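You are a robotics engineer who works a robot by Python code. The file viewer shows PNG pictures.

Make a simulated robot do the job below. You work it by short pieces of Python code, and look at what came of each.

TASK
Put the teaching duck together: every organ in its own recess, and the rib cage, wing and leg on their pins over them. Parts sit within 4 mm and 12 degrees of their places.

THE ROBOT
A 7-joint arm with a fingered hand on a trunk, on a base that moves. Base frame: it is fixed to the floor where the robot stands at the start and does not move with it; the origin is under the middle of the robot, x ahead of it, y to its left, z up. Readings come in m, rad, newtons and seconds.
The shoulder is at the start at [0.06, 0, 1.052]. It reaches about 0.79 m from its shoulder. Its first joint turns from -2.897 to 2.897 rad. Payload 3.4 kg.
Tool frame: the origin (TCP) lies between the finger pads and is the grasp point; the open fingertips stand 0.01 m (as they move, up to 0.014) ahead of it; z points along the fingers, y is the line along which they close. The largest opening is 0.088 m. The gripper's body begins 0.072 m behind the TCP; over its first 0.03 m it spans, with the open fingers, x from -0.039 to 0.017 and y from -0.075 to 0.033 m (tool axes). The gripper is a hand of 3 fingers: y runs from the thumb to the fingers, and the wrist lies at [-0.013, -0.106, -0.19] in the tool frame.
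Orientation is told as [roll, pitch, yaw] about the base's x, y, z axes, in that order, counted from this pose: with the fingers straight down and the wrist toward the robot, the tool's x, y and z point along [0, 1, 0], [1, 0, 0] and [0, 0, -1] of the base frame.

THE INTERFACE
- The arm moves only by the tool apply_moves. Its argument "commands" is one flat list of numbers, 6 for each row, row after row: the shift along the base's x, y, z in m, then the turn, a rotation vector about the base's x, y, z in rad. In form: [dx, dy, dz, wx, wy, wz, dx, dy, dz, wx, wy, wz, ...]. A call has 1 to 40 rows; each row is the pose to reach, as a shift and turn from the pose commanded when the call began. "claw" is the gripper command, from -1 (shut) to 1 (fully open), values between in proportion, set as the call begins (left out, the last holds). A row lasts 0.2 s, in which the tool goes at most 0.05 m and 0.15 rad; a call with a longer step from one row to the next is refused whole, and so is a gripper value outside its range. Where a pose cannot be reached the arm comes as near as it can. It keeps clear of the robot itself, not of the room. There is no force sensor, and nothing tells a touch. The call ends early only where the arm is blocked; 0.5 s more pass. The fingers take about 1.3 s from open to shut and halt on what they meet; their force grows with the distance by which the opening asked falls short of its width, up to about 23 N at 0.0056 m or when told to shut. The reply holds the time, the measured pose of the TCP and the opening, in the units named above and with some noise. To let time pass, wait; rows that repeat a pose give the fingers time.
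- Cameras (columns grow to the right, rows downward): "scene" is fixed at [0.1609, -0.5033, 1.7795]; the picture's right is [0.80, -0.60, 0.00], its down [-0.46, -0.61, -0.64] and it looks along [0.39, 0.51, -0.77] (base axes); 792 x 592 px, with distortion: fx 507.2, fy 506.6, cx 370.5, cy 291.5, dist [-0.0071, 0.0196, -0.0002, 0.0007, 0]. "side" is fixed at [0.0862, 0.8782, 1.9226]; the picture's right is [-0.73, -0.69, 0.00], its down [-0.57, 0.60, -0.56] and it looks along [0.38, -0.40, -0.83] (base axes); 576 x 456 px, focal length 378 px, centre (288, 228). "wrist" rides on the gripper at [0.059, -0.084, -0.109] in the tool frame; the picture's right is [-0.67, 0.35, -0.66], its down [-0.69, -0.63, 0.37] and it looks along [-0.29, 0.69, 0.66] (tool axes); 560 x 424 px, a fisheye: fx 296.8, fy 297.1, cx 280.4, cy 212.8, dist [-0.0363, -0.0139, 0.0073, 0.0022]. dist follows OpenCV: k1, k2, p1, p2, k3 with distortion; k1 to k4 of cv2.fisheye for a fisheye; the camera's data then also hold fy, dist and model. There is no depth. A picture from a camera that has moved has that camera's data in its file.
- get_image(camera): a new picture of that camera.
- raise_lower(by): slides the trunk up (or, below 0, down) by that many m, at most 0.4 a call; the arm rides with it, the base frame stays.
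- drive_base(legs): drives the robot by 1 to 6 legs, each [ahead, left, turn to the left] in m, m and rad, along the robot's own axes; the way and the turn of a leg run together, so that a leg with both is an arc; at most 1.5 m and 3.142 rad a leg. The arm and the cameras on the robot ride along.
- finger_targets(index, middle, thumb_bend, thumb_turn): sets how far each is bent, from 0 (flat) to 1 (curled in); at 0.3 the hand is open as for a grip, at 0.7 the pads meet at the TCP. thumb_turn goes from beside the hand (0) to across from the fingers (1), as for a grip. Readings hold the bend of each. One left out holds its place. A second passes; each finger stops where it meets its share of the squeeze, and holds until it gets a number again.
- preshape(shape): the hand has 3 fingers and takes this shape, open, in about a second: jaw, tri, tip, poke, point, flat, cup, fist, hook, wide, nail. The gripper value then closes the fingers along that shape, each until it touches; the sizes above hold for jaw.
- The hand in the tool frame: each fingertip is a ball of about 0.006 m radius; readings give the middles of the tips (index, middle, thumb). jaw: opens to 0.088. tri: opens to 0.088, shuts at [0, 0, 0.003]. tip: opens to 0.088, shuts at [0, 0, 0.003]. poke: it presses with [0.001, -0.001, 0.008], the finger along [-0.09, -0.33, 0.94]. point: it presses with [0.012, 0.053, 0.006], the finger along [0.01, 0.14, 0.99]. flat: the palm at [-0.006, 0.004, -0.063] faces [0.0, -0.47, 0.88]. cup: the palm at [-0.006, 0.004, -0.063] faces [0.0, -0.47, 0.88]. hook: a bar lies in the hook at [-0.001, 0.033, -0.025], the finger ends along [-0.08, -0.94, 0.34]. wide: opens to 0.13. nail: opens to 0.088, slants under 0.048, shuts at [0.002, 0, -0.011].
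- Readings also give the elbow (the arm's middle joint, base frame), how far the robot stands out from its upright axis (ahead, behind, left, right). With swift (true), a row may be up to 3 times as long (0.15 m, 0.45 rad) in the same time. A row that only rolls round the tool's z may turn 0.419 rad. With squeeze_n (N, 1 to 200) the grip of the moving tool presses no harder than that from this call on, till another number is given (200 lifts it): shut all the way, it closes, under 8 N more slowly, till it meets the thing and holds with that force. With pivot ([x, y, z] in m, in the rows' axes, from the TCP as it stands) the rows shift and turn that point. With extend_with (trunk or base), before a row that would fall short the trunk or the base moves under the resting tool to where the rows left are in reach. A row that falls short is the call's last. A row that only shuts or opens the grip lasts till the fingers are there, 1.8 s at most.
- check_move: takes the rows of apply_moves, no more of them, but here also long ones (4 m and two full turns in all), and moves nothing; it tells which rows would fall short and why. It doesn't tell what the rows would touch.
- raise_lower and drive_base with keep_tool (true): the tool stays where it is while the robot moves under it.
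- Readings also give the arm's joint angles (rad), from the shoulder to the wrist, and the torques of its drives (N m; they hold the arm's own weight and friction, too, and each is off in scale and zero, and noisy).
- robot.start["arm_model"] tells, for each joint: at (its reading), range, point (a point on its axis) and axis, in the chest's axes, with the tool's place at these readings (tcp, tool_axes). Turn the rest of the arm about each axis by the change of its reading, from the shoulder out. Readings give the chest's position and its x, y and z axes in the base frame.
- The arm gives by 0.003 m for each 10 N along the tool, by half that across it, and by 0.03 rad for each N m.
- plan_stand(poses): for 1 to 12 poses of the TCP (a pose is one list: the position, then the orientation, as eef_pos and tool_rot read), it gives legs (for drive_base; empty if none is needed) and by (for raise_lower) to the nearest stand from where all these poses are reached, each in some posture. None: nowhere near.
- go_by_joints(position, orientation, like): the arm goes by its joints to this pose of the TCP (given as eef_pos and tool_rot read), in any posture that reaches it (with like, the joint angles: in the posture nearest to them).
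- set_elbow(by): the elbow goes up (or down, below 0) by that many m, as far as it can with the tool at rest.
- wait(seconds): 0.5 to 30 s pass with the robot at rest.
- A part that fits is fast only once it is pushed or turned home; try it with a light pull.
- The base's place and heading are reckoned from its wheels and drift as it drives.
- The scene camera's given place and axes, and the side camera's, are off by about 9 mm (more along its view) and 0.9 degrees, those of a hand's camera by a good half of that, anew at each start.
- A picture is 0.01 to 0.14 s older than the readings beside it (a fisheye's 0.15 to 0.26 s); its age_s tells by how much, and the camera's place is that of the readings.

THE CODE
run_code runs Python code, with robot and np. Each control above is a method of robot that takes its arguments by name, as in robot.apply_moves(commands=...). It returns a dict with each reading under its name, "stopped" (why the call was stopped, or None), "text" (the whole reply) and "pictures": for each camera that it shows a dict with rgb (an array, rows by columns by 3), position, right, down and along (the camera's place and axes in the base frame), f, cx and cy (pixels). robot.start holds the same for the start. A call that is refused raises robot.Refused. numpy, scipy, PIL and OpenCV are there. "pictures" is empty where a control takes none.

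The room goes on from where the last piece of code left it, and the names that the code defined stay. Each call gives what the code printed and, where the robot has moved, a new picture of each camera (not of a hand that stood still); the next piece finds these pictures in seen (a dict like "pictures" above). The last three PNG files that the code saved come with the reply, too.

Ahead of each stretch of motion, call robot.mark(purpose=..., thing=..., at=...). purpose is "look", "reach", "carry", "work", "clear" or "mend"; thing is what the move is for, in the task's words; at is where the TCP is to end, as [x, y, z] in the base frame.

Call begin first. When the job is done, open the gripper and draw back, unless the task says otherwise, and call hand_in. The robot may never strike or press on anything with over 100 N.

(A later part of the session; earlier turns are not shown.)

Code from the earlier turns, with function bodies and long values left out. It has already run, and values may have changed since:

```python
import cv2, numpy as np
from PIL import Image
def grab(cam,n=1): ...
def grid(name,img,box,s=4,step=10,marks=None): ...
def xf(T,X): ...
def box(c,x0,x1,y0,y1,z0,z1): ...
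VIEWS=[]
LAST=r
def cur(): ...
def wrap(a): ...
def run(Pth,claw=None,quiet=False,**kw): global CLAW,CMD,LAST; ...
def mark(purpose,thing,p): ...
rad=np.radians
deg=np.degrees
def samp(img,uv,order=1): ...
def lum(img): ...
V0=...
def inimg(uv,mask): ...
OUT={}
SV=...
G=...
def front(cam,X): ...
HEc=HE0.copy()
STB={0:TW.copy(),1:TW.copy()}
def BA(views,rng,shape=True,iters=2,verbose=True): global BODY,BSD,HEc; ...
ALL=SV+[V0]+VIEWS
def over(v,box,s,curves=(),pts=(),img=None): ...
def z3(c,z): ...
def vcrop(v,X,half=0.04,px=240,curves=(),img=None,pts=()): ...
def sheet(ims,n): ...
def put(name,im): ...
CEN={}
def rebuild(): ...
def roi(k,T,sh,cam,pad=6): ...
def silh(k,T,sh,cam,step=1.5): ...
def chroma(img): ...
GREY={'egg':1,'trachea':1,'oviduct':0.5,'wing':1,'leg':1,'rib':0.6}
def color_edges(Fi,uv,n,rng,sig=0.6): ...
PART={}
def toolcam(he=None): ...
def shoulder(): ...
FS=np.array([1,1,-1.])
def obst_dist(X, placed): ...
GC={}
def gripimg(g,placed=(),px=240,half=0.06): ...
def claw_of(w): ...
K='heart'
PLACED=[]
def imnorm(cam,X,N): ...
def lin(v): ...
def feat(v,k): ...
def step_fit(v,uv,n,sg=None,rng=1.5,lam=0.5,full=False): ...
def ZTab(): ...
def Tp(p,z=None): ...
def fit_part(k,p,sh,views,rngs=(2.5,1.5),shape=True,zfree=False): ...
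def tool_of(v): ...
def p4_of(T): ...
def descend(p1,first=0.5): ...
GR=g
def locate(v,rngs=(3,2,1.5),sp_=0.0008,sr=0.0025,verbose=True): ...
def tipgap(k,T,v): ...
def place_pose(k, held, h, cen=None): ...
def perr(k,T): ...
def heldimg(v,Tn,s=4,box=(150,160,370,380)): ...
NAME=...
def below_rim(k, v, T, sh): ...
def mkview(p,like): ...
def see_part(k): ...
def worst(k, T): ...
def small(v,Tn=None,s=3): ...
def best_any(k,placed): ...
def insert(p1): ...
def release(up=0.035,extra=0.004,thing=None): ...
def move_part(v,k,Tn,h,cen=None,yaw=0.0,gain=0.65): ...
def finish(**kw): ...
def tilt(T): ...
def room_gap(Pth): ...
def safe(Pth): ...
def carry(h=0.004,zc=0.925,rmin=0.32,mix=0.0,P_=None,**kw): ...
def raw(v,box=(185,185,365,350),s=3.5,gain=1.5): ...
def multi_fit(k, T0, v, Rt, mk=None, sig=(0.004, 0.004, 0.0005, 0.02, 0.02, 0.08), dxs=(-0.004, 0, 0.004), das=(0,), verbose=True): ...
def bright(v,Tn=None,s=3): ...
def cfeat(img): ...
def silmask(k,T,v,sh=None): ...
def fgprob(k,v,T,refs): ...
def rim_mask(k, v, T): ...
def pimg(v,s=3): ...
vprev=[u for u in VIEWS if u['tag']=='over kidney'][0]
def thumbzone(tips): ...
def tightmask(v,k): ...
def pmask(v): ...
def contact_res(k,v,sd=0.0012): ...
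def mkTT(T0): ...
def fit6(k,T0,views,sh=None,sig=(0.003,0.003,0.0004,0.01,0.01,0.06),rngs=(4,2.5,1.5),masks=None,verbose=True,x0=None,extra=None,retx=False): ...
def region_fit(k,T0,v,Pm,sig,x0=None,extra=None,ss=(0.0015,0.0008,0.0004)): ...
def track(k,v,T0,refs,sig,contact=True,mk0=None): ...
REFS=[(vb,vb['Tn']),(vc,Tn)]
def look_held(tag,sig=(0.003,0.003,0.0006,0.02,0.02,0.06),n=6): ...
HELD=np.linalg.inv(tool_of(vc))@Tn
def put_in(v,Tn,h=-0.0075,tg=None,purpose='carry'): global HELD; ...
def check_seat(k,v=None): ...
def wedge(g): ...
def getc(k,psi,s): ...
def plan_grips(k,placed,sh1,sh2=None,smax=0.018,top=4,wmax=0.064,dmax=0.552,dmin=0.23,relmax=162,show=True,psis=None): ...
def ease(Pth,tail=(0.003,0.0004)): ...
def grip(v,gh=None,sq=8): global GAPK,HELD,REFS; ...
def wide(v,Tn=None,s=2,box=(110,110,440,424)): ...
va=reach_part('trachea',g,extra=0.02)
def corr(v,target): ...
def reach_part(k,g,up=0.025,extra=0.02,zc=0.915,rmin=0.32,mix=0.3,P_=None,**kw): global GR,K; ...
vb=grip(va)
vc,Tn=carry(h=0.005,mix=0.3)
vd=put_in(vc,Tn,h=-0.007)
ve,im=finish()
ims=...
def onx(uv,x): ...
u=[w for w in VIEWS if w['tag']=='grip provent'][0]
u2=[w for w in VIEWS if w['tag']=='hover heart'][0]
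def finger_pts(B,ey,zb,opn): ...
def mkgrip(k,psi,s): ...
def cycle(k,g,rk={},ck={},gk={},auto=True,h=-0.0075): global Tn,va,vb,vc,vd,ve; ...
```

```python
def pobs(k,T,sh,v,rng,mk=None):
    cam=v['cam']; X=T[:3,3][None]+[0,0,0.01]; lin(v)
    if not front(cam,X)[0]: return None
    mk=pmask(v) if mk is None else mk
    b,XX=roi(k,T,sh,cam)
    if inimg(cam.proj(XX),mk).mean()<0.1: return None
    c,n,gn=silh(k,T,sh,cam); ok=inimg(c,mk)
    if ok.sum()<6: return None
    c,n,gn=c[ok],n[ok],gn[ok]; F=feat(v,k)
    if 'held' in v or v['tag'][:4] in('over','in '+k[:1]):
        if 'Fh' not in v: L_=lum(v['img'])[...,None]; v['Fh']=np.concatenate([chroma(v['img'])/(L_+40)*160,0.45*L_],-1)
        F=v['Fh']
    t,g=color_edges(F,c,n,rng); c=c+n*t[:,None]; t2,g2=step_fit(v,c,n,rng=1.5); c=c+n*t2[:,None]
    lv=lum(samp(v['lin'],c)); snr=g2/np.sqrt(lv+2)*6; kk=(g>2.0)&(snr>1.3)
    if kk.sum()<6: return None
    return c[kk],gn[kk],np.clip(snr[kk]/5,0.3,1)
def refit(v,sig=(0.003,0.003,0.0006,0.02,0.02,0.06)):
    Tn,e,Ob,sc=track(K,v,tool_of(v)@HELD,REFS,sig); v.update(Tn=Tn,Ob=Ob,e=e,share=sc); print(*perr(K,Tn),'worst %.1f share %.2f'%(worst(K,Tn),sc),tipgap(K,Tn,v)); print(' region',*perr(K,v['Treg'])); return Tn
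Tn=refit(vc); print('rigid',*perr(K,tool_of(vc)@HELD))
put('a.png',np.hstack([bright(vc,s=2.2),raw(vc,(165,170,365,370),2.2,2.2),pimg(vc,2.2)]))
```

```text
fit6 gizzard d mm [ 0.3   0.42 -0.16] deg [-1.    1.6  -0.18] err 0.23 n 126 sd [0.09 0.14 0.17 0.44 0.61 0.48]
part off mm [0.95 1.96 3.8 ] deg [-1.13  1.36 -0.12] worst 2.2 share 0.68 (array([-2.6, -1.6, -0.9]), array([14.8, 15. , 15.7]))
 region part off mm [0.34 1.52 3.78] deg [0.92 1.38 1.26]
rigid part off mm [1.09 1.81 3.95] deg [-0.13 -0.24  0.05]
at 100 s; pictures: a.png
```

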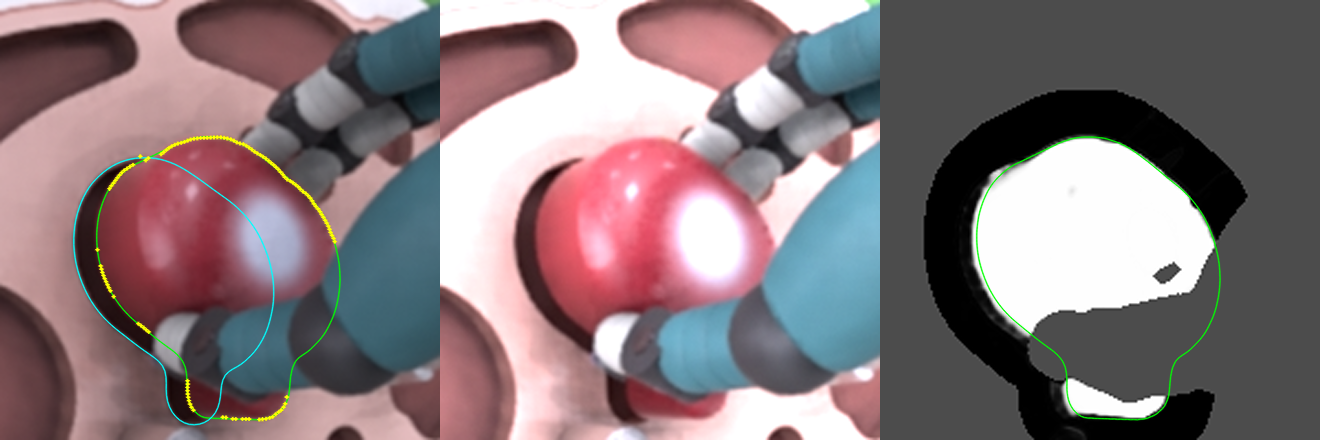

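```python
_sf=step_fit
def step_fit2(v,c,n):
    t,con,e,ok=_sf(v,c,n,rng=1.5,full=True); t2,g2=_sf(v,c+n*t[:,None],n,rng=1.0); return t+t2,g2
def pobs(k,T,sh,v,rng,mk=None):
    cam=v['cam']; X=T[:3,3][None]+[0,0,0.01]; lin(v)
    if not front(cam,X)[0]: return None
    mk=pmask(v) if mk is None else mk
    b,XX=roi(k,T,sh,cam)
    if inimg(cam.proj(XX),mk).mean()<0.1: return None
    c,n,gn=silh(k,T,sh,cam); ok=inimg(c,mk)
    if ok.sum()<6: return None
    c,n,gn=c[ok],n[ok],gn[ok]
    if rng>2.01:
        t,g=color_edges(feat(v,k),c,n,rng); c=c+n*t[:,None]
    t2,g2=step_fit2(v,c,n); c=c+n*t2[:,None]
    lv=lum(samp(v['lin'],c)); snr=g2/np.sqrt(lv+2)*6; kk=(snr>1.5)
    if kk.sum()<6: return None
    return c[kk],gn[kk],np.clip(snr[kk]/5,0.3,1)
Tn=refit(vc)
def rest(h=-0.0075,tg=None,**kw):
    global vd,ve
    ims=[bright(vc,s=1.65)]
    try:
        vd=put_in(vc,vc['Tn'],h,tg); ims.append(bright(vd,vd['Tr'],s=1.65))
        assert vd['Tn'][2,3]-G['ZD']<-0.004 and vd['Tr'][2,3]-G['ZD']<-0.005 and tilt(vd['Tn'])<4.5 and vd['share']>0.5,'insert'
        ve,im=finish(**kw); ims.append(cv2.resize(im,(330,330),interpolation=cv2.INTER_AREA))
    finally: put('a.png',np.hstack(ims))
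assert worst(K,Tn)<2.8
rest()
for k in ['egg','ovary','oviduct']: plan_grips(k,PLACED,shoulder(),top=3)
```

```text
fit6 gizzard d mm [ 0.28  0.42 -0.17] deg [-0.97  1.4  -0.34] err 0.24 n 178 sd [0.07 0.11 0.16 0.41 0.54 0.4 ]
part off mm [0.98 1.97 3.79] deg [-1.1   1.16 -0.29] worst 2.2 share 0.92 (array([-2.6, -1.6, -0.8]), array([14.9, 15. , 15.8]))
 region part off mm [0.34 1.52 3.78] deg [0.92 1.38 1.26]
t 101.1 rows 5 stop None err mm [-1.1 -0.7  0.4] rot [ 0.002 -0.002 -0.003] w 0.0405 q [0.485, 0.979, 0.929, 2.026, -0.185, 0.529, -1.58] chest z 1.1126
locate n 653 med 0.099 vs readings mm [0.6 1.4 0.3] mrad [-0.9 -1.6 -1.3] sd mm [0.05 0.05 0.05]
if rigid: part off mm [ 0.36  0.29 -6.72] deg [-1.04  1.13 -0.31]
seen: part off mm [ 0.57  0.09 -6.46] deg [-1.1   1.7  -0.85] err 0.28
share on the rigid outline 0.99
t 103.4 rows 6 stop None err mm [-0.4 -0.  -0.8] rot [ 0.002 -0.002 -0.003] w 0.0609 q [0.543, 0.89, 1.012, 2.058, -0.141, 0.59, -1.553] chest z 1.1126
SEAT gizzard part off mm [ 0.36  0.32 -8.38] deg [0.71 0.3  0.01] err 0.26
  egg cost 2.5 psi 35 s 5 w 42.5 fx 0.03 tq 3.8 stab -38 dev [ 10. -20.   7.] clear [ 3.5  3.6 54.7] reach [0.316 0.267] rel [21. 34.]
  egg cost 2.7 psi 105 s 1 w 56.6 fx -0.01 tq -0.7 stab -84 dev [ 13. -16.   1.] clear [38.6 25.1 30.2] reach [0.425 0.384] rel [100. 110.]
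  egg cost 3.1 psi 10 s 7 w 42.3 fx 0.00 tq -0.8 stab -66 dev [ 12. -14.   2.] clear [ 2.6  3.  60.7] reach [0.308 0.249] rel [-13.  -1.]
  ovary cost 1.4 psi 0 s 1 w 37.2 fx 0.10 tq -1.6 stab 177 dev [-3.  8.  3.] clear [38.7 25.3 20.5] reach [0.543 0.346] rel [-35. -37.]
  ovary cost 2.5 psi 25 s -3 w 41.1 fx -0.01 tq 2.5 stab 29 dev [-10.   0.   4.] clear [44.2 31.   8.1] reach [0.528 0.332] rel [-5. -4.]
  ovary cost 5.7 psi 20 s 11 w 35.9 fx 0.06 tq -9.1 stab 59 dev [ 30. -11.  -7.] clear [36.6 42.7 20.6] reach [0.535 0.338] rel [-13. -13.]
  oviduct cost 1.9 psi -20 s -15 w 13.2 fx -0.06 tq -0.6 stab 396 dev [  8. -17.   2.] clear [ 5.6  7.7 16. ] reach [0.272 0.298] rel [-94. -54.]
  oviduct cost 2.0 psi 130 s -15 w 17.9 fx 0.07 tq -0.6 stab 37 dev [ 10. -11.   5.] clear [ 3.9 10.5  9.9] reach [0.328 0.439] rel [ 94. 117.]
  oviduct cost 2.6 psi 5 s -11 w 13.3 fx 0.01 tq 0.2 stab 330 dev [ 12. -22.   6.] clear [ 5.6  6.1 23.2] reach [0.237 0.279] rel [-65. -21.]
at 103 s; pictures: scene, wrist, side, a.png
```

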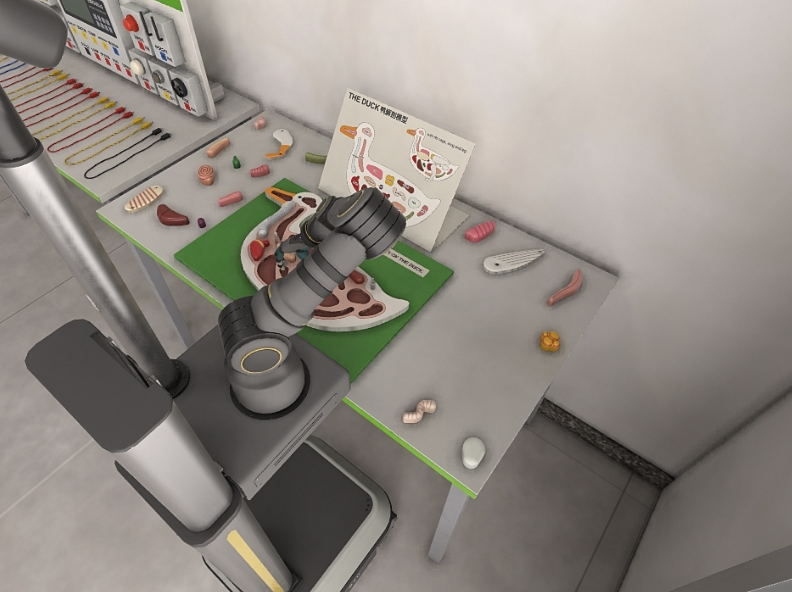

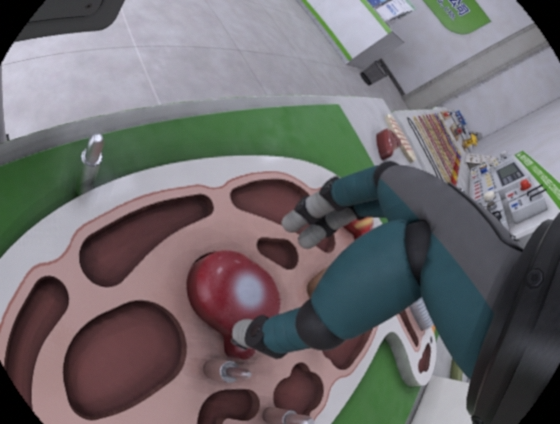

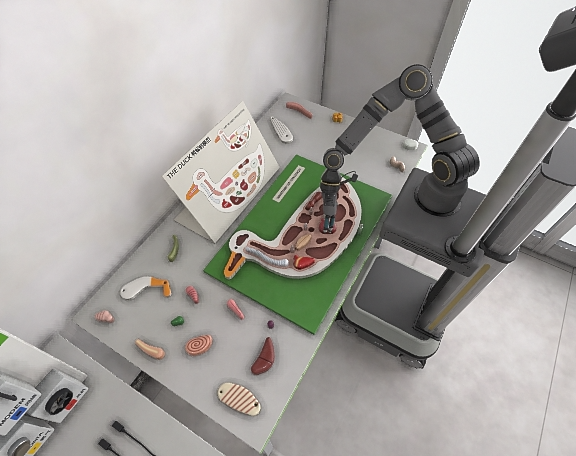

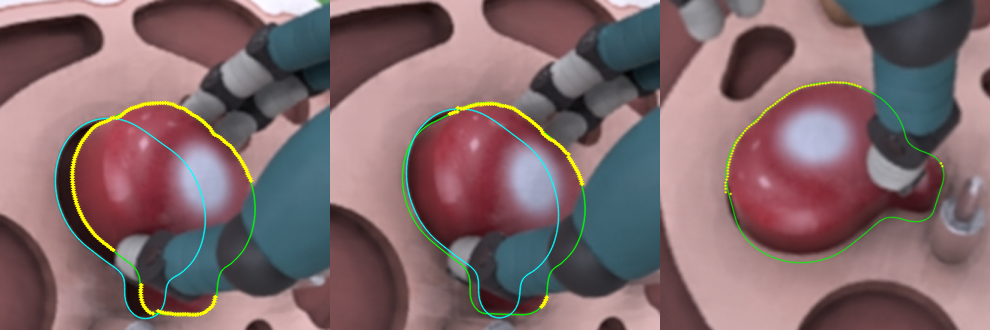

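```python
def release(up=0.035,extra=0.004,thing=None,each=False,db=0.04):
    global LAST
    tp=np.array(LAST['fingertips']); p0=cur()
    Pth=np.array([p0+[0,0,z,0] for z in (0,0.004,0.014,0.027,up-0.001,up)]); mark('clear',thing or NAME[K],Pth[-1])
    if each:
        b=LAST['bend']; LAST=robot.finger_targets(index=float(b[0]-db),middle=float(b[1]-db),thumb_bend=float(b[2]-db-0.01)); print('opened',(np.array(LAST['fingertips'])-tp)[:,1].round(4))
        return run(Pth[1:])
    w=max(2*np.abs(tp[:,1]).max()-0.012+extra,GR['w']+abs(GR['y'][0]-GR['y'][1])+0.002)
    return run(Pth,claw=claw_of(w))
def cycle(k,g,rk={},ck={},gk={},auto=True,h=-0.0075,**kw):
    global va,vb,vc,vd,ve,Tn
    ims=[]
    try:
        va=reach_part(k,g,**rk)
        vb=grip(va,**gk); ims.append(bright(vb,s=1.65)); assert vb['e']<0.45 and LAST['width']>g['w']-0.009,'grip'
        vc,Tn=carry(**dict(dict(mix=0.3),**ck)); ims.append(bright(vc,s=1.65))
        dreg=np.abs((xf(Tn,z3(OUT[k]-CEN[k],0))-xf(vc['Treg'],z3(OUT[k]-CEN[k],0)))[:,:2]).max()
        assert auto and vc['n']>150 and vc['share']>0.6 and dreg<0.002 and tilt(Tn)<3.5 and worst(k,Tn)<2.8 and 0.002<Tn[2,3]-G['ZD']<0.007,'hover'
        vd=put_in(vc,Tn,h); ims.append(bright(vd,vd['Tr'],s=1.65))
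        assert vd['Tn'][2,3]-G['ZD']<-0.004 and vd['Tr'][2,3]-G['ZD']<-0.005 and tilt(vd['Tn'])<4.5 and vd['share']>0.5,'insert'
        ve,im=finish(**kw); ims.append(cv2.resize(im,(330,330),interpolation=cv2.INTER_AREA))
    finally:
        if ims: put('a.png',np.hstack(ims))
cycle('egg',mkgrip('egg',105,1),rk=dict(extra=0.018))
```

```text
t 107.8 rows 21 stop None err mm [-1.4  0.1  0.4] rot [ 0.002 -0.002 -0.003] w 0.0765 q [1.96, 0.969, 0.744, 1.761, 0.051, 0.737, -1.854] chest z 1.1131
locate n 14 med 0.062 vs readings mm [0. 0. 0.] mrad [ 0.1 -0.1  0. ] sd mm [0.84 0.88 0.75]
seen egg shift mm [-0.9 -1.6] deg -0.4 err 0.21 n 163 [ 1.1 17.3  8.7  8.2]
t 110.6 rows 1 stop None err mm [ 0.3  0.5 -1. ] rot [ 0.001 -0.001  0.002] w 0.0563 q [1.932, 1.044, 0.71, 1.724, 0.031, 0.702, -1.873] chest z 1.1131
[[0.0044, 0.0332, 0.0041], [-0.0094, 0.0323, 0.0041], [-0.0002, -0.0345, 0.003]]
locate n 0 med 0.000 vs readings mm [0. 0. 0.] mrad [-0. -0.  0.] sd mm [0.85 0.88 0.84]
fit6 egg d mm [1.08 0.39 0.1 ] deg [-0.01 -0.06 -0.31] err 0.21 n 83 sd [0.17 0.08 0.17 0.22 0.22 0.62]
tips gap, height [-0.2 -0.4 -1.1] [14.6 14.6 15.7] share 1.00
t 114.7 rows 19 stop None err mm [-0.6  1.9  0.3] rot [ 0.001 -0.    -0.003] w 0.0517 q [0.885, 0.99, 0.937, 1.934, -0.211, 0.787, -1.796] chest z 1.111
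[[0.0058, 0.0313, 0.0028], [-0.0107, 0.0317, 0.0026], [-0.0002, -0.0331, 0.0012]]
fit6 egg d mm [0.14 1.01 0.04] deg [ 0.19  0.79 -0.16] err 0.11 n 99 sd [0.11 0.24 0.38 0.84 0.68 0.6 ]
locate n 852 med 0.081 vs readings mm [ 0.9 -0.4  0. ] mrad [ 0.5 -0.8  0.6] sd mm [0.07 0.04 0.07]
in hand moved mm [-0.2  1.  -0. ] deg [-0.4  0.7  0.2] err 0.11 share 1.00 tips [-2.5 -1.6 -1.5] [15.6 16.  17.7]
part off mm [1.17 2.74 4.39] deg [ 0.35  0.73 -0.26] worst 3.0
 region: part off mm [1.79 2.32 4.09] deg [-0.65  0.16  0.83]
Traceback (most recent call last):
  File "code61", line 25, in <module>
    cycle('egg',mkgrip('egg',105,1),rk=dict(extra=0.018))
    ~~~~~^^^^^^^^^^^^^^^^^^^^^^^^^^^^^^^^^^^^^^^^^^^^^^^^
  File "code61", line 19, in cycle
    assert auto and vc['n']>150 and vc['share']>0.6 and dreg<0.002 and tilt(Tn)<3.5 and worst(k,Tn)<2.8 and 0.002<Tn[2,3]-G['ZD']<0.007,'hover'
           ^^^^^^^^^^^^^^^^^^^^^^^^^^^^^^^^^^^^^^^^^^^^^^^^^^^^^^^^^^^^^^^^^^^^^^^^^^^^^^^^^^^^^^^^^^^^^^^^^^^^^^^^^^^^^^^^^^^^^^^^^^^^
AssertionError: hover
at 115 s; pictures: scene, wrist, side, a.png
```

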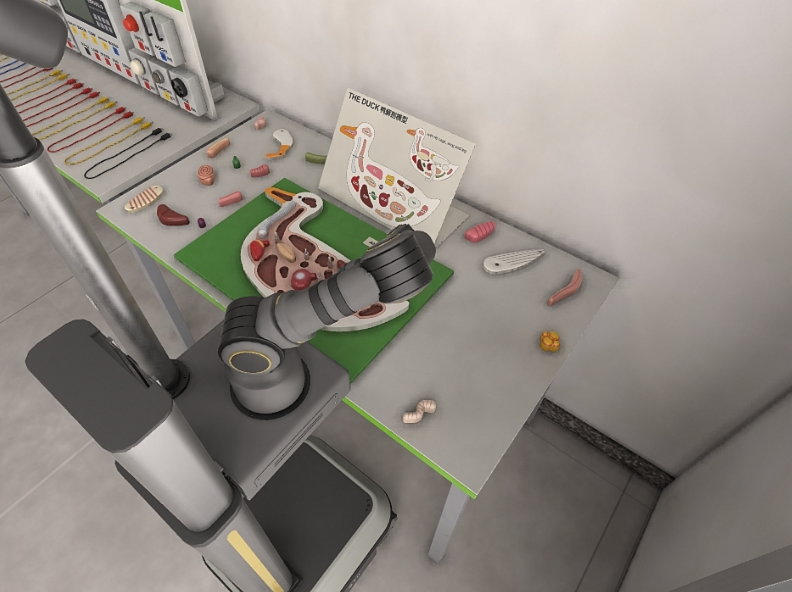

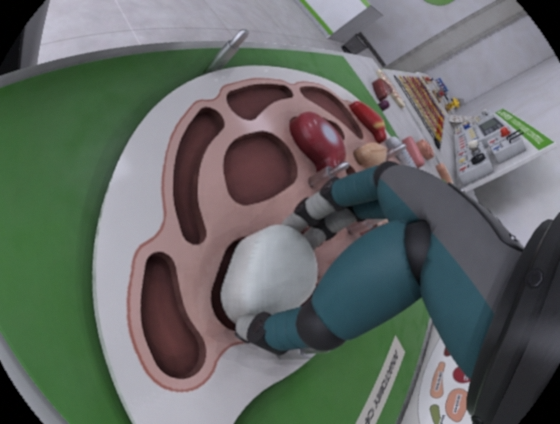

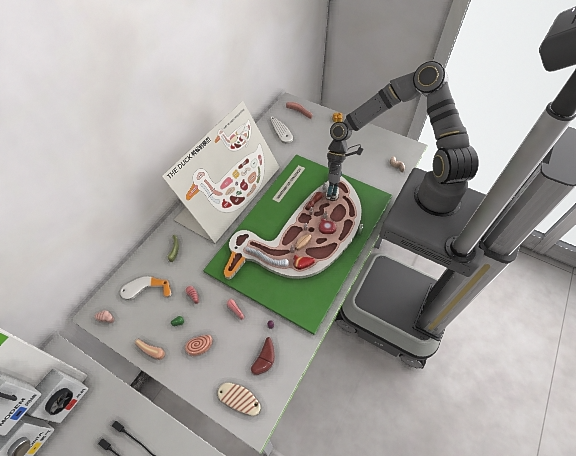

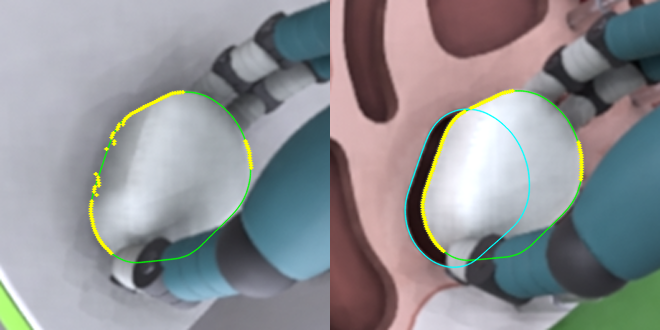

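```python
rest()
im1=np.array(Image.open('a.png')); put('b.png',im1)
g=plan_grips('ovary',PLACED,shoulder(),top=1)[0]
K='ovary'; va=reach_part('ovary',g)
# the ovary is nearly four-fold: compare the quarter turns from close
ims=[]
for a in (0,90,180,270):
    x,e,n=fit_part('ovary',va['x'][:3]+[0,0,rad(a)],va['x'][3:7],[va],(4,2.5,1.5),shape=False); print(a,round(deg(wrap(x[2])),1),round(e,2),n)
    ims.append(vcrop(va,[*x[:2],ZTab()+0.013],0.034,300,[(silh('ovary',Tp(x),x[3:7],va['cam'])[0],(0,255,0),True)]))
put('a.png',np.hstack(ims))
```

```text
t 116.0 rows 5 stop None err mm [-0.5 -0.4 -0.3] rot [ 0.     0.001 -0.007] w 0.0514 q [0.876, 1.016, 0.915, 1.927, -0.225, 0.77, -1.806] chest z 1.111
locate n 742 med 0.085 vs readings mm [ 0.4  1.6 -0.2] mrad [ 1.7 -2.2  0.3] sd mm [0.07 0.04 0.07]
if rigid: part off mm [-0.09  0.83 -7.45] deg [ 0.34  0.73 -0.29]
seen: part off mm [ 0.25  0.81 -7.32] deg [ 0.4   0.41 -0.28] err 0.12
share on the rigid outline 1.08
t 118.3 rows 6 stop None err mm [ 0.3  1.4 -1.4] rot [ 0.001 -0.    -0.007] w 0.0579 q [0.925, 0.932, 0.988, 1.953, -0.18, 0.831, -1.785] chest z 1.111
SEAT egg part off mm [ 0.52 -0.13 -8.65] deg [ 0.14  0.81 -0.1 ] err 0.11
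  ovary cost 1.4 psi 0 s 1 w 37.2 fx 0.10 tq -1.6 stab 177 dev [-3.  8.  3.] clear [38.7 25.3 20.5] reach [0.542 0.345] rel [-35. -37.]
t 124.2 rows 29 stop None err mm [ 0.2 -0.3 -0.8] rot [0.003 0.004 0.003] w 0.0572 q [0.202, 1.292, -0.651, 0.955, 0.305, 0.506, 0.634] chest z 1.111
locate n 0 med 0.000 vs readings mm [0. 0. 0.] mrad [ 0.  0. -0.] sd mm [0.88 0.85 0.84]
seen ovary shift mm [ 0. -2.] deg 1.4 err 0.22 n 133 [ 1.4 16.   7.9  8.9]
0 -63.0 0.21 132
90 31.3 0.62 119
180 117.4 0.61 123
270 -157.6 0.56 117
at 124 s; pictures: scene, wrist, side, b.png, a.png
```

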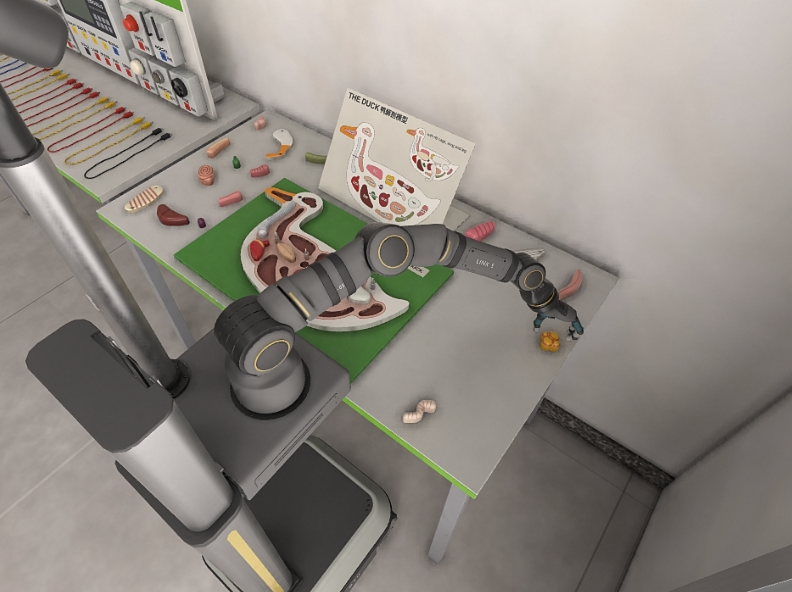

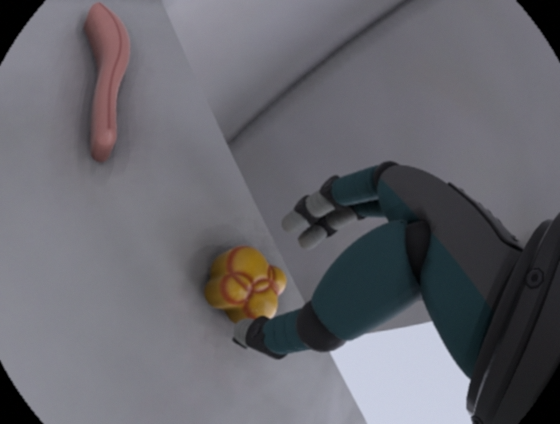

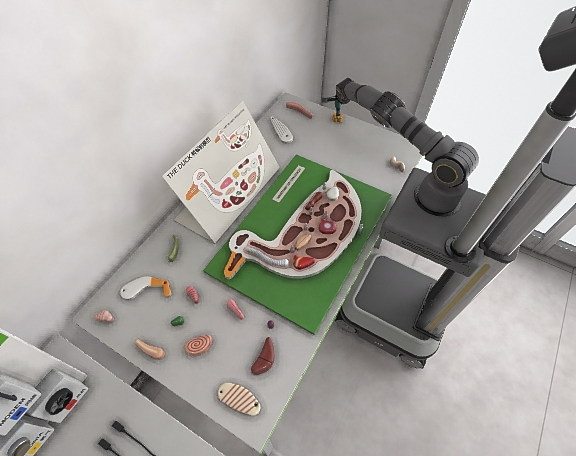

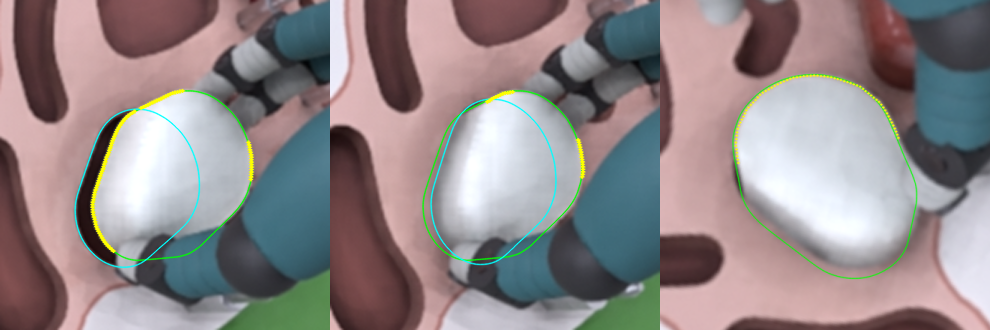

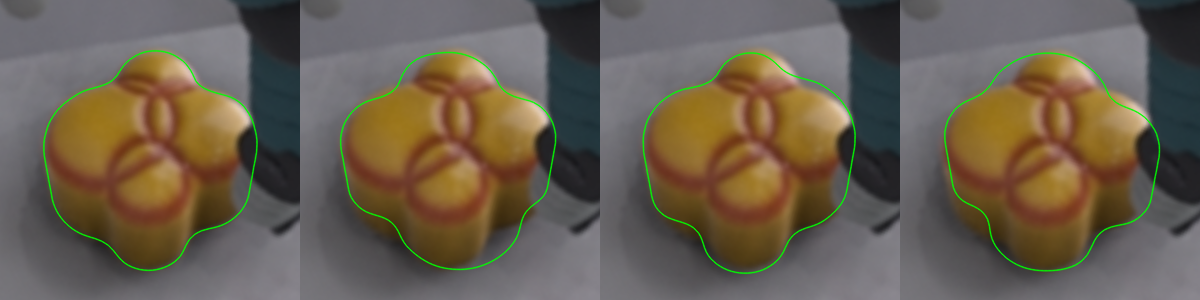

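```python
def cycle(k,g,rk={},ck={},gk={},auto=True,h=-0.0075,hovering=False,**kw):
    global va,vb,vc,vd,ve,Tn
    ims=[]
    try:
        if not hovering: va=reach_part(k,g,**rk)
        vb=grip(va,**gk); ims.append(bright(vb,s=1.65)); assert vb['e']<0.45 and LAST['width']>g['w']-0.009,'grip'
        vc,Tn=carry(**dict(dict(mix=0.3),**ck)); ims.append(bright(vc,s=1.65))
        dreg=np.abs((xf(Tn,z3(OUT[k]-CEN[k],0))-xf(vc['Treg'],z3(OUT[k]-CEN[k],0)))[:,:2]).max()
        assert auto and vc['n']>120 and vc['share']>0.6 and dreg<0.002 and tilt(Tn)<3.5 and worst(k,Tn)<3.3 and 0.002<Tn[2,3]-G['ZD']<0.007,'hover'
        vd=put_in(vc,Tn,h); ims.append(bright(vd,vd['Tr'],s=1.65))
        assert vd['Tn'][2,3]-G['ZD']<-0.004 and vd['Tr'][2,3]-G['ZD']<-0.005 and tilt(vd['Tn'])<4.5 and vd['share']>0.5,'insert'
        ve,im=finish(**kw); ims.append(cv2.resize(im,(330,330),interpolation=cv2.INTER_AREA))
    except AssertionError as ex: print('STOPPED at check:',ex)
    finally:
        if ims: put('a.png',np.hstack(ims))
cycle('ovary',g,hovering=True,ck=dict(mix=0.6))
```

```text
t 127.1 rows 1 stop None err mm [ 1.3  1.3 -0.5] rot [0.002 0.001 0.001] w 0.0337 q [0.232, 1.358, -0.63, 0.906, 0.309, 0.473, 0.625] chest z 1.111
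[[0.0049, 0.0221, 0.0029], [-0.0105, 0.0214, 0.0031], [-0.0003, -0.0238, 0.0016]]
locate n 0 med 0.000 vs readings mm [0. 0. 0.] mrad [-0.  0. -0.] sd mm [0.88 0.85 0.84]
fit6 ovary d mm [ 0.25 -0.22  0.16] deg [-0.05  0.02 -0.8 ] err 0.33 n 124 sd [0.07 0.17 0.18 0.22 0.22 0.47]
tips gap, height [-1.5 -3.  -1.5] [15.7 15.5 17.2] share 0.79
t 132.4 rows 22 stop None err mm [-0.7  0.1  0.8] rot [ 0.001  0.    -0.001] w 0.0325 q [-1.309, 0.74, -0.716, 2.11, 0.113, -0.038, 0.726] chest z 1.1111
[[0.0055, 0.0212, 0.0039], [-0.0105, 0.0214, 0.0031], [-0.0003, -0.0238, 0.0016]]
fit6 ovary d mm [-1.1   0.07  1.12] deg [-0.67 -0.47 -0.13] err 0.35 n 123 sd [0.23 0.14 0.28 0.68 0.83 0.55]
locate n 709 med 0.070 vs readings mm [-0.   1.7  0.1] mrad [-0.1 -0.1  0.4] sd mm [0.06 0.06 0.06]
in hand moved mm [-0.1 -1.  -1.1] deg [-0.5 -0.7  0.1] err 0.35 share 0.82 tips [-1.4 -1.9 -2.6] [13.5 14.1 16.3]
part off mm [-1.01  1.88  5.76] deg [-0.64 -0.68 -0.09] worst 2.1
 region: part off mm [-1.74  2.99  6.4 ] deg [-0.12 -0.73  0.47]
t 133.8 rows 6 stop None err mm [0.7 0.4 2.1] rot [ 0.002 -0.001 -0.002] w 0.0329 q [-1.281, 0.775, -0.688, 2.098, 0.119, -0.068, 0.73] chest z 1.1107
locate n 656 med 0.069 vs readings mm [-0.5  0.5  0. ] mrad [ 0.3 -0.6  1.1] sd mm [0.06 0.06 0.05]
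if rigid: part off mm [ 0.52  0.28 -5.59] deg [-0.57 -0.78 -0.03]
seen: part off mm [-0.09 -0.4  -4.17] deg [-4.17 -0.67  1.35] err 0.41
share on the rigid outline 0.58
t 136.2 rows 6 stop None err mm [-0.5  0.7  0.9] rot [ 0.     0.002 -0.003] w 0.0417 q [-1.339, 0.674, -0.761, 2.124, 0.099, 0.01, 0.7] chest z 1.1116
SEAT ovary part off mm [ 0.32  0.22 -7.84] deg [0.75 0.09 0.59] err 0.40
at 136 s; pictures: scene, wrist, side, a.png
```

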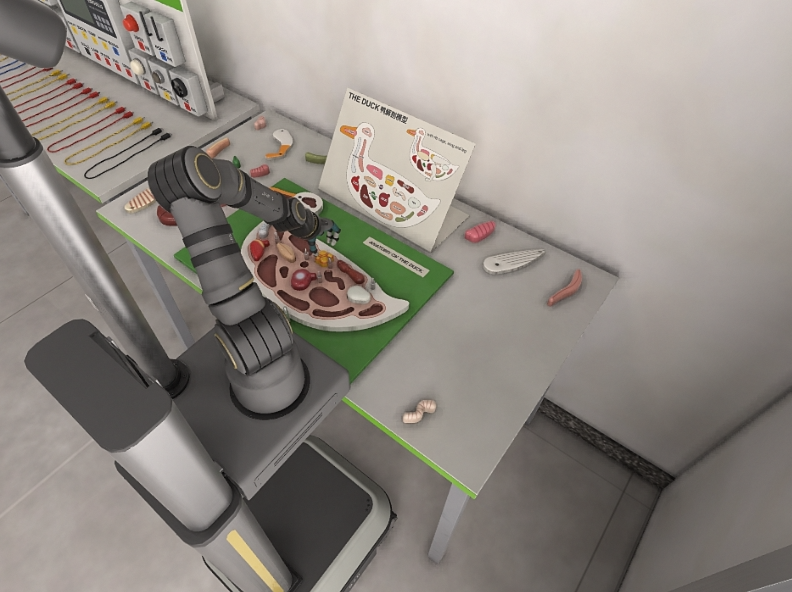

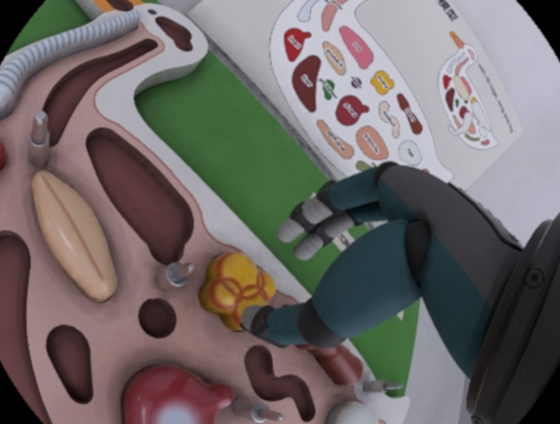

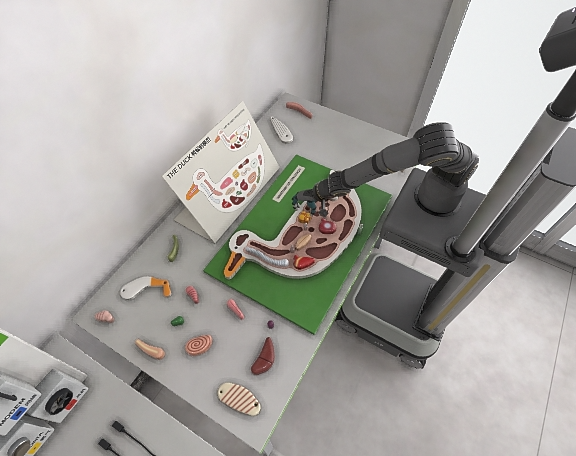

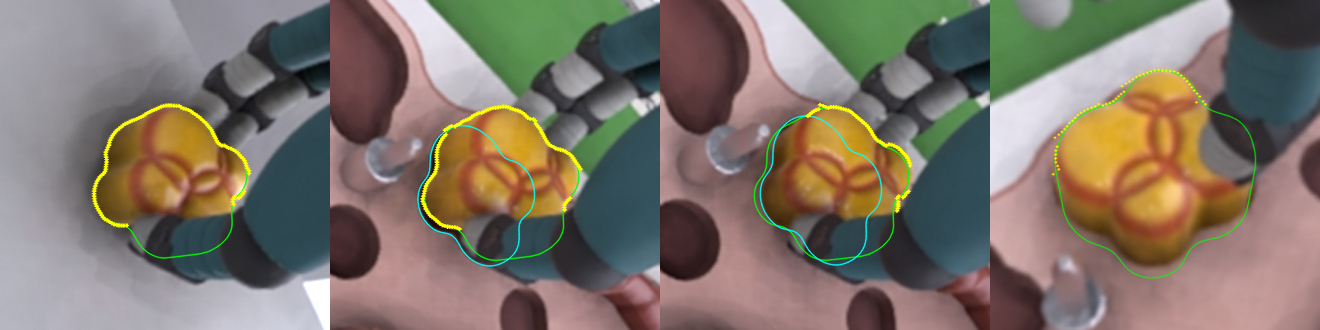

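```python
GREY['oviduct']=0.5
cycle('oviduct',mkgrip('oviduct',-20,-15),rk=dict(mix=0.0,rmin=0.30,extra=0.022),ck=dict(mix=0.0,rmin=0.30),each=True)
```

```text
t 140.9 rows 23 stop None err mm [-0.5 -0.9  2. ] rot [-0.003 -0.004  0.001] w 0.0351 q [-0.641, 0.976, -1.084, 2.447, 0.579, 0.384, 1.297] chest z 1.1116
locate n 0 med 0.000 vs readings mm [0. 0. 0.] mrad [ 0.  0. -0.] sd mm [0.85 0.88 0.84]
seen oviduct shift mm [-1.7 -0.5] deg 0.1 err 0.24 n 185 [ 1.3 18.2  8.2  8. ]
t 143.7 rows 1 stop None err mm [ 2.  -0.7  0.3] rot [-0.002 -0.006  0.   ] w 0.0079 q [-0.55, 1.023, -0.97, 2.414, 0.625, 0.314, 1.3] chest z 1.1116
[[0.005, 0.0086, 0.0032], [-0.0093, 0.0075, 0.0041], [-0.0001, -0.0145, 0.003]]
locate n 0 med 0.000 vs readings mm [-0.  0.  0.] mrad [-0.  0.  0.] sd mm [0.85 0.88 0.84]
fit6 oviduct d mm [2.65 0.56 0.08] deg [-0.05 -0.06 -4.73] err 0.30 n 158 sd [0.1  0.09 0.17 0.21 0.2  0.35]
tips gap, height [-0.8  0.2 -2.4] [16.1 15.2 16.3] share 1.00
t 148.3 rows 22 stop None err mm [-0.5  0.5  0.2] rot [-0.005  0.    -0.002] w 0.0078 q [-1.435, 0.724, -0.89, 2.332, 0.213, -0.049, 0.841] chest z 1.1116
[[0.005, 0.0086, 0.0032], [-0.0093, 0.0075, 0.0041], [0.0008, -0.0137, 0.0026]]
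fit6 oviduct d mm [1.78 1.01 0.65] deg [-1.11  0.13 -2.59] err 0.16 n 188 sd [0.15 0.1  0.24 0.25 0.42 0.18]
locate n 499 med 0.063 vs readings mm [0.7 0.  2.1] mrad [ 0.2 -0.3  1.2] sd mm [0.07 0.06 0.06]
in hand moved mm [ 1.1  1.5 -0.7] deg [-0.2 -1.1  2.6] err 0.16 share 0.97 tips [-1.8  0.1 -2.7] [15.2 14.  15.8]
part off mm [2.13 0.76 6.81] deg [-1.48  0.22 -2.62] worst 3.3
 region: part off mm [1.71 0.82 7.21] deg [-1.74  1.51 -3.41]
t 150.0 rows 6 stop None err mm [-0.5 -0.7  2.1] rot [-0.003 -0.001 -0.004] w 0.0069 q [-1.365, 0.744, -0.82, 2.33, 0.192, -0.12, 0.827] chest z 1.1117
locate n 426 med 0.061 vs readings mm [ 0.5 -0.  -0.1] mrad [-1.   1.3  0.3] sd mm [0.06 0.05 0.06]
if rigid: part off mm [ 0.51  0.43 -8.08] deg [-1.43  0.12 -0.11]
seen: part off mm [ 0.91  0.15 -7.78] deg [-0.45 -1.13 -0.16] err 0.19
share on the rigid outline 0.66
opened [ 0.0034  0.002  -0.0062]
t 152.6 rows 5 stop None err mm [-0.5 -0.5 -0.7] rot [-0.003 -0.001 -0.004] w 0.0173 q [-1.473, 0.642, -0.955, 2.36, 0.175, -0.031, 0.784] chest z 1.1116
SEAT oviduct part off mm [ 0.51 -0.2  -7.95] deg [-0.8  -0.88  1.57] err 0.19
at 153 s; pictures: scene, wrist, side, a.png
```

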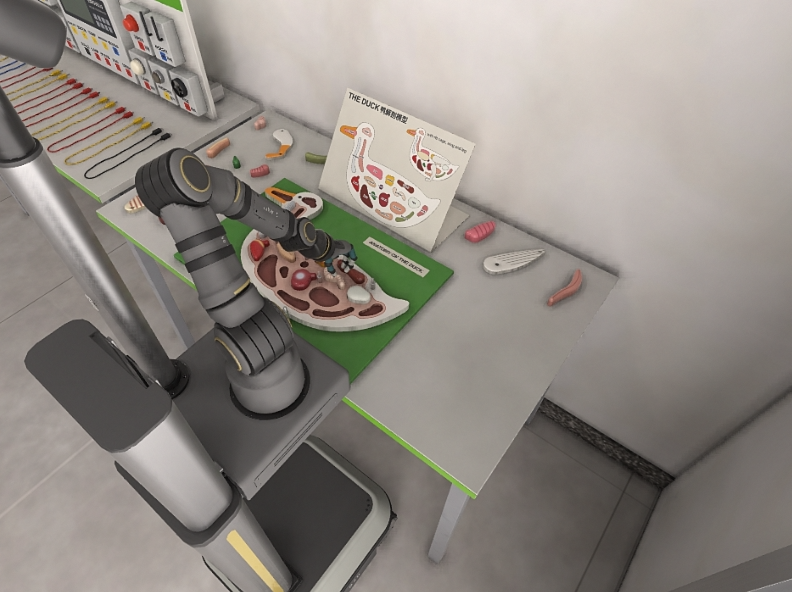

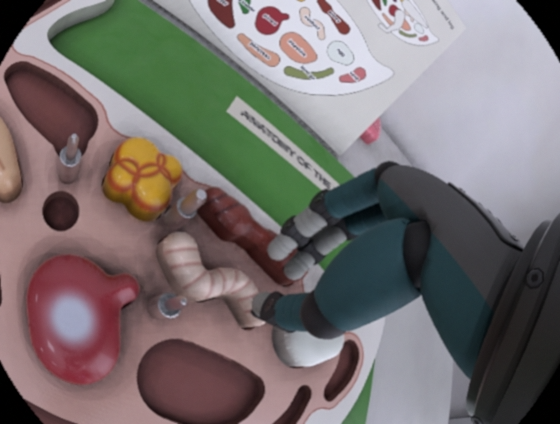

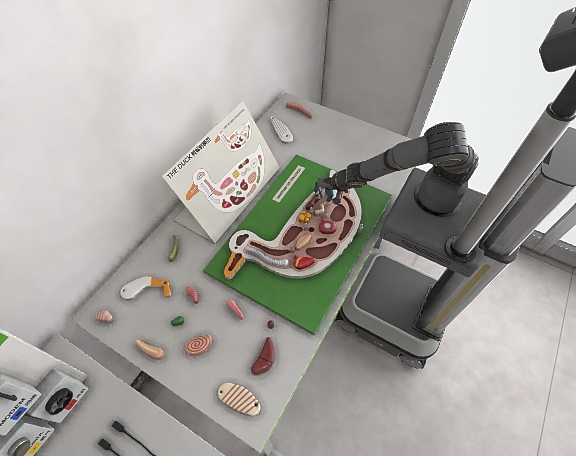

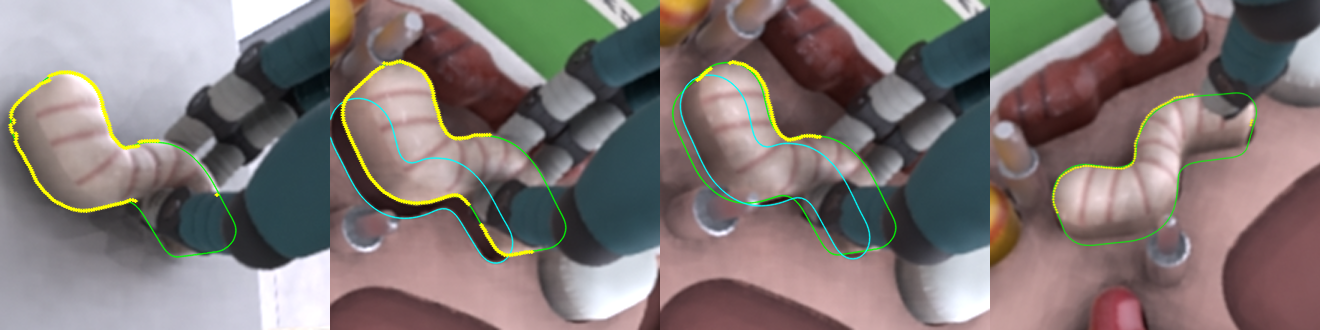

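```python
def V(tag,i=0): return [w for w in VIEWS if w['tag']==tag][i]
sh_=shoulder(); print(sh_)
def boxc(x0,x1,y0,y1,z0,z1):
    B=box(0,x0,x1,y0,y1,z0,z1); return [(np.linspace(B[i],B[i|j],12),(0,255,255),False) for i in range(8) for j in(1,2,4) if not i&j]
dk=boxc(sh_[0]-0.17,sh_[0]+0.108,sh_[1]-0.095,sh_[1]+0.185,0.885,0.955)
ims=[]
for u,bx in ((V('grip heart'),(0,0,400,300)),(V('over kidney'),(160,0,560,300))):
    ims.append(over(u,bx,1.7,dk,img=np.clip(u['img']*1.3,0,255).astype(np.uint8)))
put('a.png',np.hstack(ims))
sc_=grab('scene',3); sd_=grab('side',3)
put('b.png',np.hstack([over(dict(SV[0],rgb=sc_['rgb']),(110,310,420,592),2,dk),over(dict(SV[1],rgb=sd_['rgb']),(330,160,540,400),2.35,dk)]))
```

```text
[-0.121  -0.2494  1.1119]
at 153 s; pictures: a.png, b.png
```

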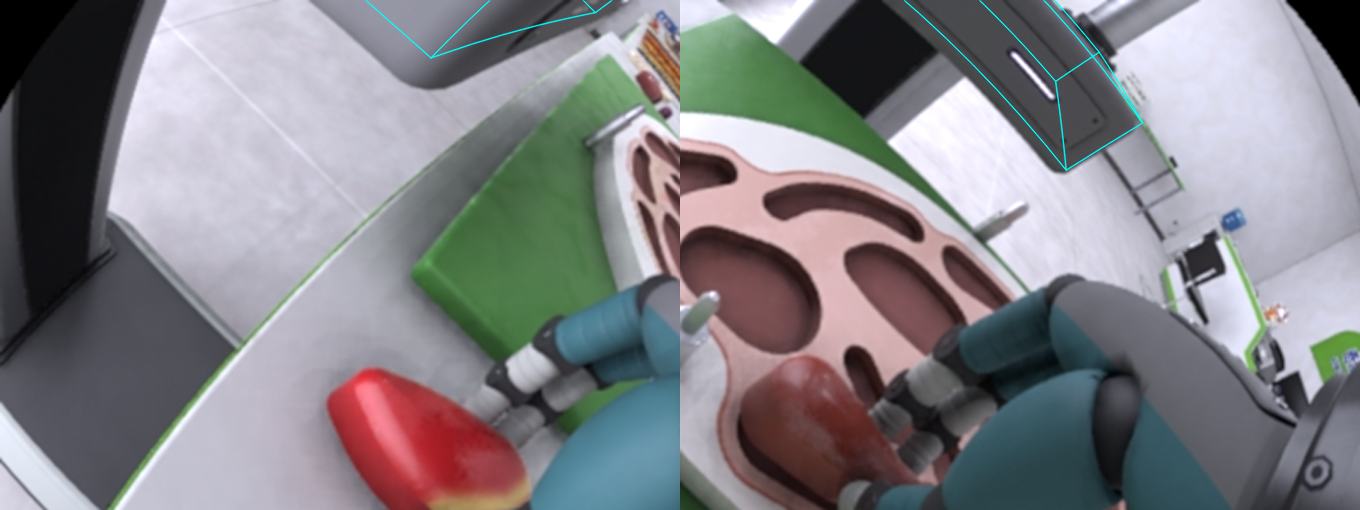

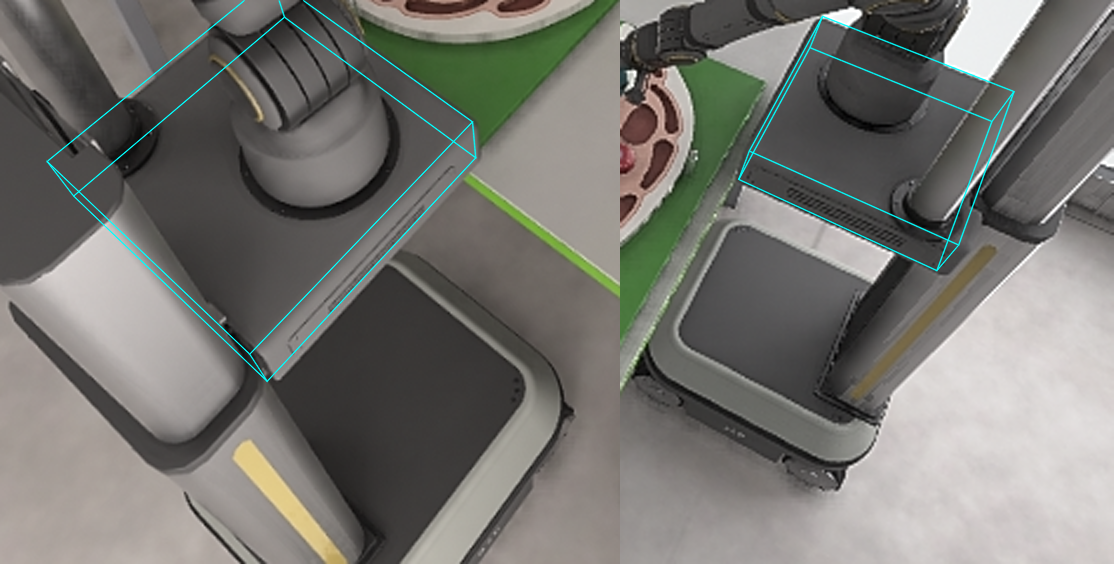

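```python
for k in('lung','gullet'):
    vs=[SV[0],V0,VIEWS[0],VIEWS[1]]+([V('hover ovary')] if k=='gullet' else [V('hover trachea')])
    print(k,PART[k]['p'])
for xs in (0.085,0.105):
    print(xs)
    for k,pl in (('gullet',PLACED),('lung',PLACED+['gullet'])): plan_grips(k,pl,np.array([xs,-0.29,1.112]),top=4,dmax=0.558)
```

```text
lung [ 0.6131 -0.285  -1.787 ]
gullet [ 0.5763 -0.5621  2.77  ]
0.085
  gullet cost 2.7 psi 120 s 19 w 21.5 fx -0.04 tq 0.8 stab -22 dev [ -1. -11.   4.] clear [ 6.3  3.7 41. ] reach [0.524 0.428] rel [-61.  66.]
  gullet cost 6.7 psi 115 s 5 w 19.9 fx -0.10 tq 4.2 stab 9 dev [ -8. -19.   8.] clear [ 3.   0.5 34.9] reach [0.518 0.432] rel [-66.  62.]
  gullet cost 11.0 psi 90 s -13 w 16.1 fx -0.14 tq -1.3 stab 12 dev [-4. -7. -2.] clear [-1.3 -0.7 31.4] reach [0.541 0.408] rel [-93.  35.]
  gullet cost 11.5 psi 140 s 17 w 23.5 fx 0.10 tq 11.4 stab -6 dev [-12. -25.  24.] clear [ 6.3  6.4 38.8] reach [0.501 0.462] rel [-38.  86.]
  lung cost 1.9 psi -180 s 15 w 37.2 fx 0.01 tq 0.4 stab 5 dev [-1. -3.  3.] clear [ 9.5  4.  45.8] reach [0.523 0.444] rel [ 89. 130.]
  lung cost 2.4 psi 0 s -11 w 37.3 fx 0.00 tq 1.3 stab -3 dev [-3. -4.  4.] clear [55.8 41.3  4.1] reach [0.549 0.331] rel [-115.  -78.]
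  lung cost 3.5 psi 175 s 1 w 36.9 fx -0.08 tq -2.4 stab -17 dev [ 2. -5. -3.] clear [ 3.2  1.9 55.8] reach [0.527 0.448] rel [ 84. 124.]
  lung cost 8.1 psi 5 s 3 w 36.9 fx 0.12 tq 4.7 stab -19 dev [-1. -8. 11.] clear [54.2 56.6  1. ] reach [0.553 0.336] rel [-109.  -73.]
0.105
  gullet cost 2.7 psi 120 s 19 w 21.5 fx -0.04 tq 0.8 stab -22 dev [ -1. -11.   4.] clear [ 6.3  3.7 41. ] reach [0.505 0.417] rel [-60.  64.]
  gullet cost 6.7 psi 115 s 5 w 19.9 fx -0.10 tq 4.2 stab 9 dev [ -8. -19.   8.] clear [ 3.   0.5 34.9] reach [0.499 0.42 ] rel [-65.  59.]
  gullet cost 10.5 psi 90 s -11 w 16.4 fx -0.17 tq -1.5 stab 20 dev [-3. -9. -4.] clear [-1.2 -0.8 31.7] reach [0.524 0.396] rel [-92.  32.]
  gullet cost 11.5 psi 140 s 17 w 23.5 fx 0.10 tq 11.4 stab -6 dev [-12. -25.  24.] clear [ 6.3  6.4 38.8] reach [0.483 0.45 ] rel [-37.  84.]
  lung cost 1.6 psi 0 s -9 w 37.3 fx 0.01 tq 1.2 stab -5 dev [-3. -4.  4.] clear [56.7 43.4  3.5] reach [0.532 0.329] rel [-115.  -82.]
  lung cost 1.9 psi -180 s 15 w 37.2 fx 0.01 tq 0.4 stab 5 dev [-1. -3.  3.] clear [ 9.5  4.  45.8] reach [0.504 0.431] rel [ 89. 128.]
  lung cost 3.4 psi 175 s 1 w 36.9 fx -0.08 tq -2.4 stab -17 dev [ 2. -5. -3.] clear [ 3.2  1.9 55.8] reach [0.508 0.436] rel [ 84. 122.]
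  lung cost 8.7 psi 0 s 5 w 36.4 fx 0.15 tq 1.1 stab -12 dev [ 4. -3.  8.] clear [54.2 56.7  0.5] reach [0.544 0.343] rel [-114.  -82.]
at 153 s; pictures: none, as the robot has not moved
```

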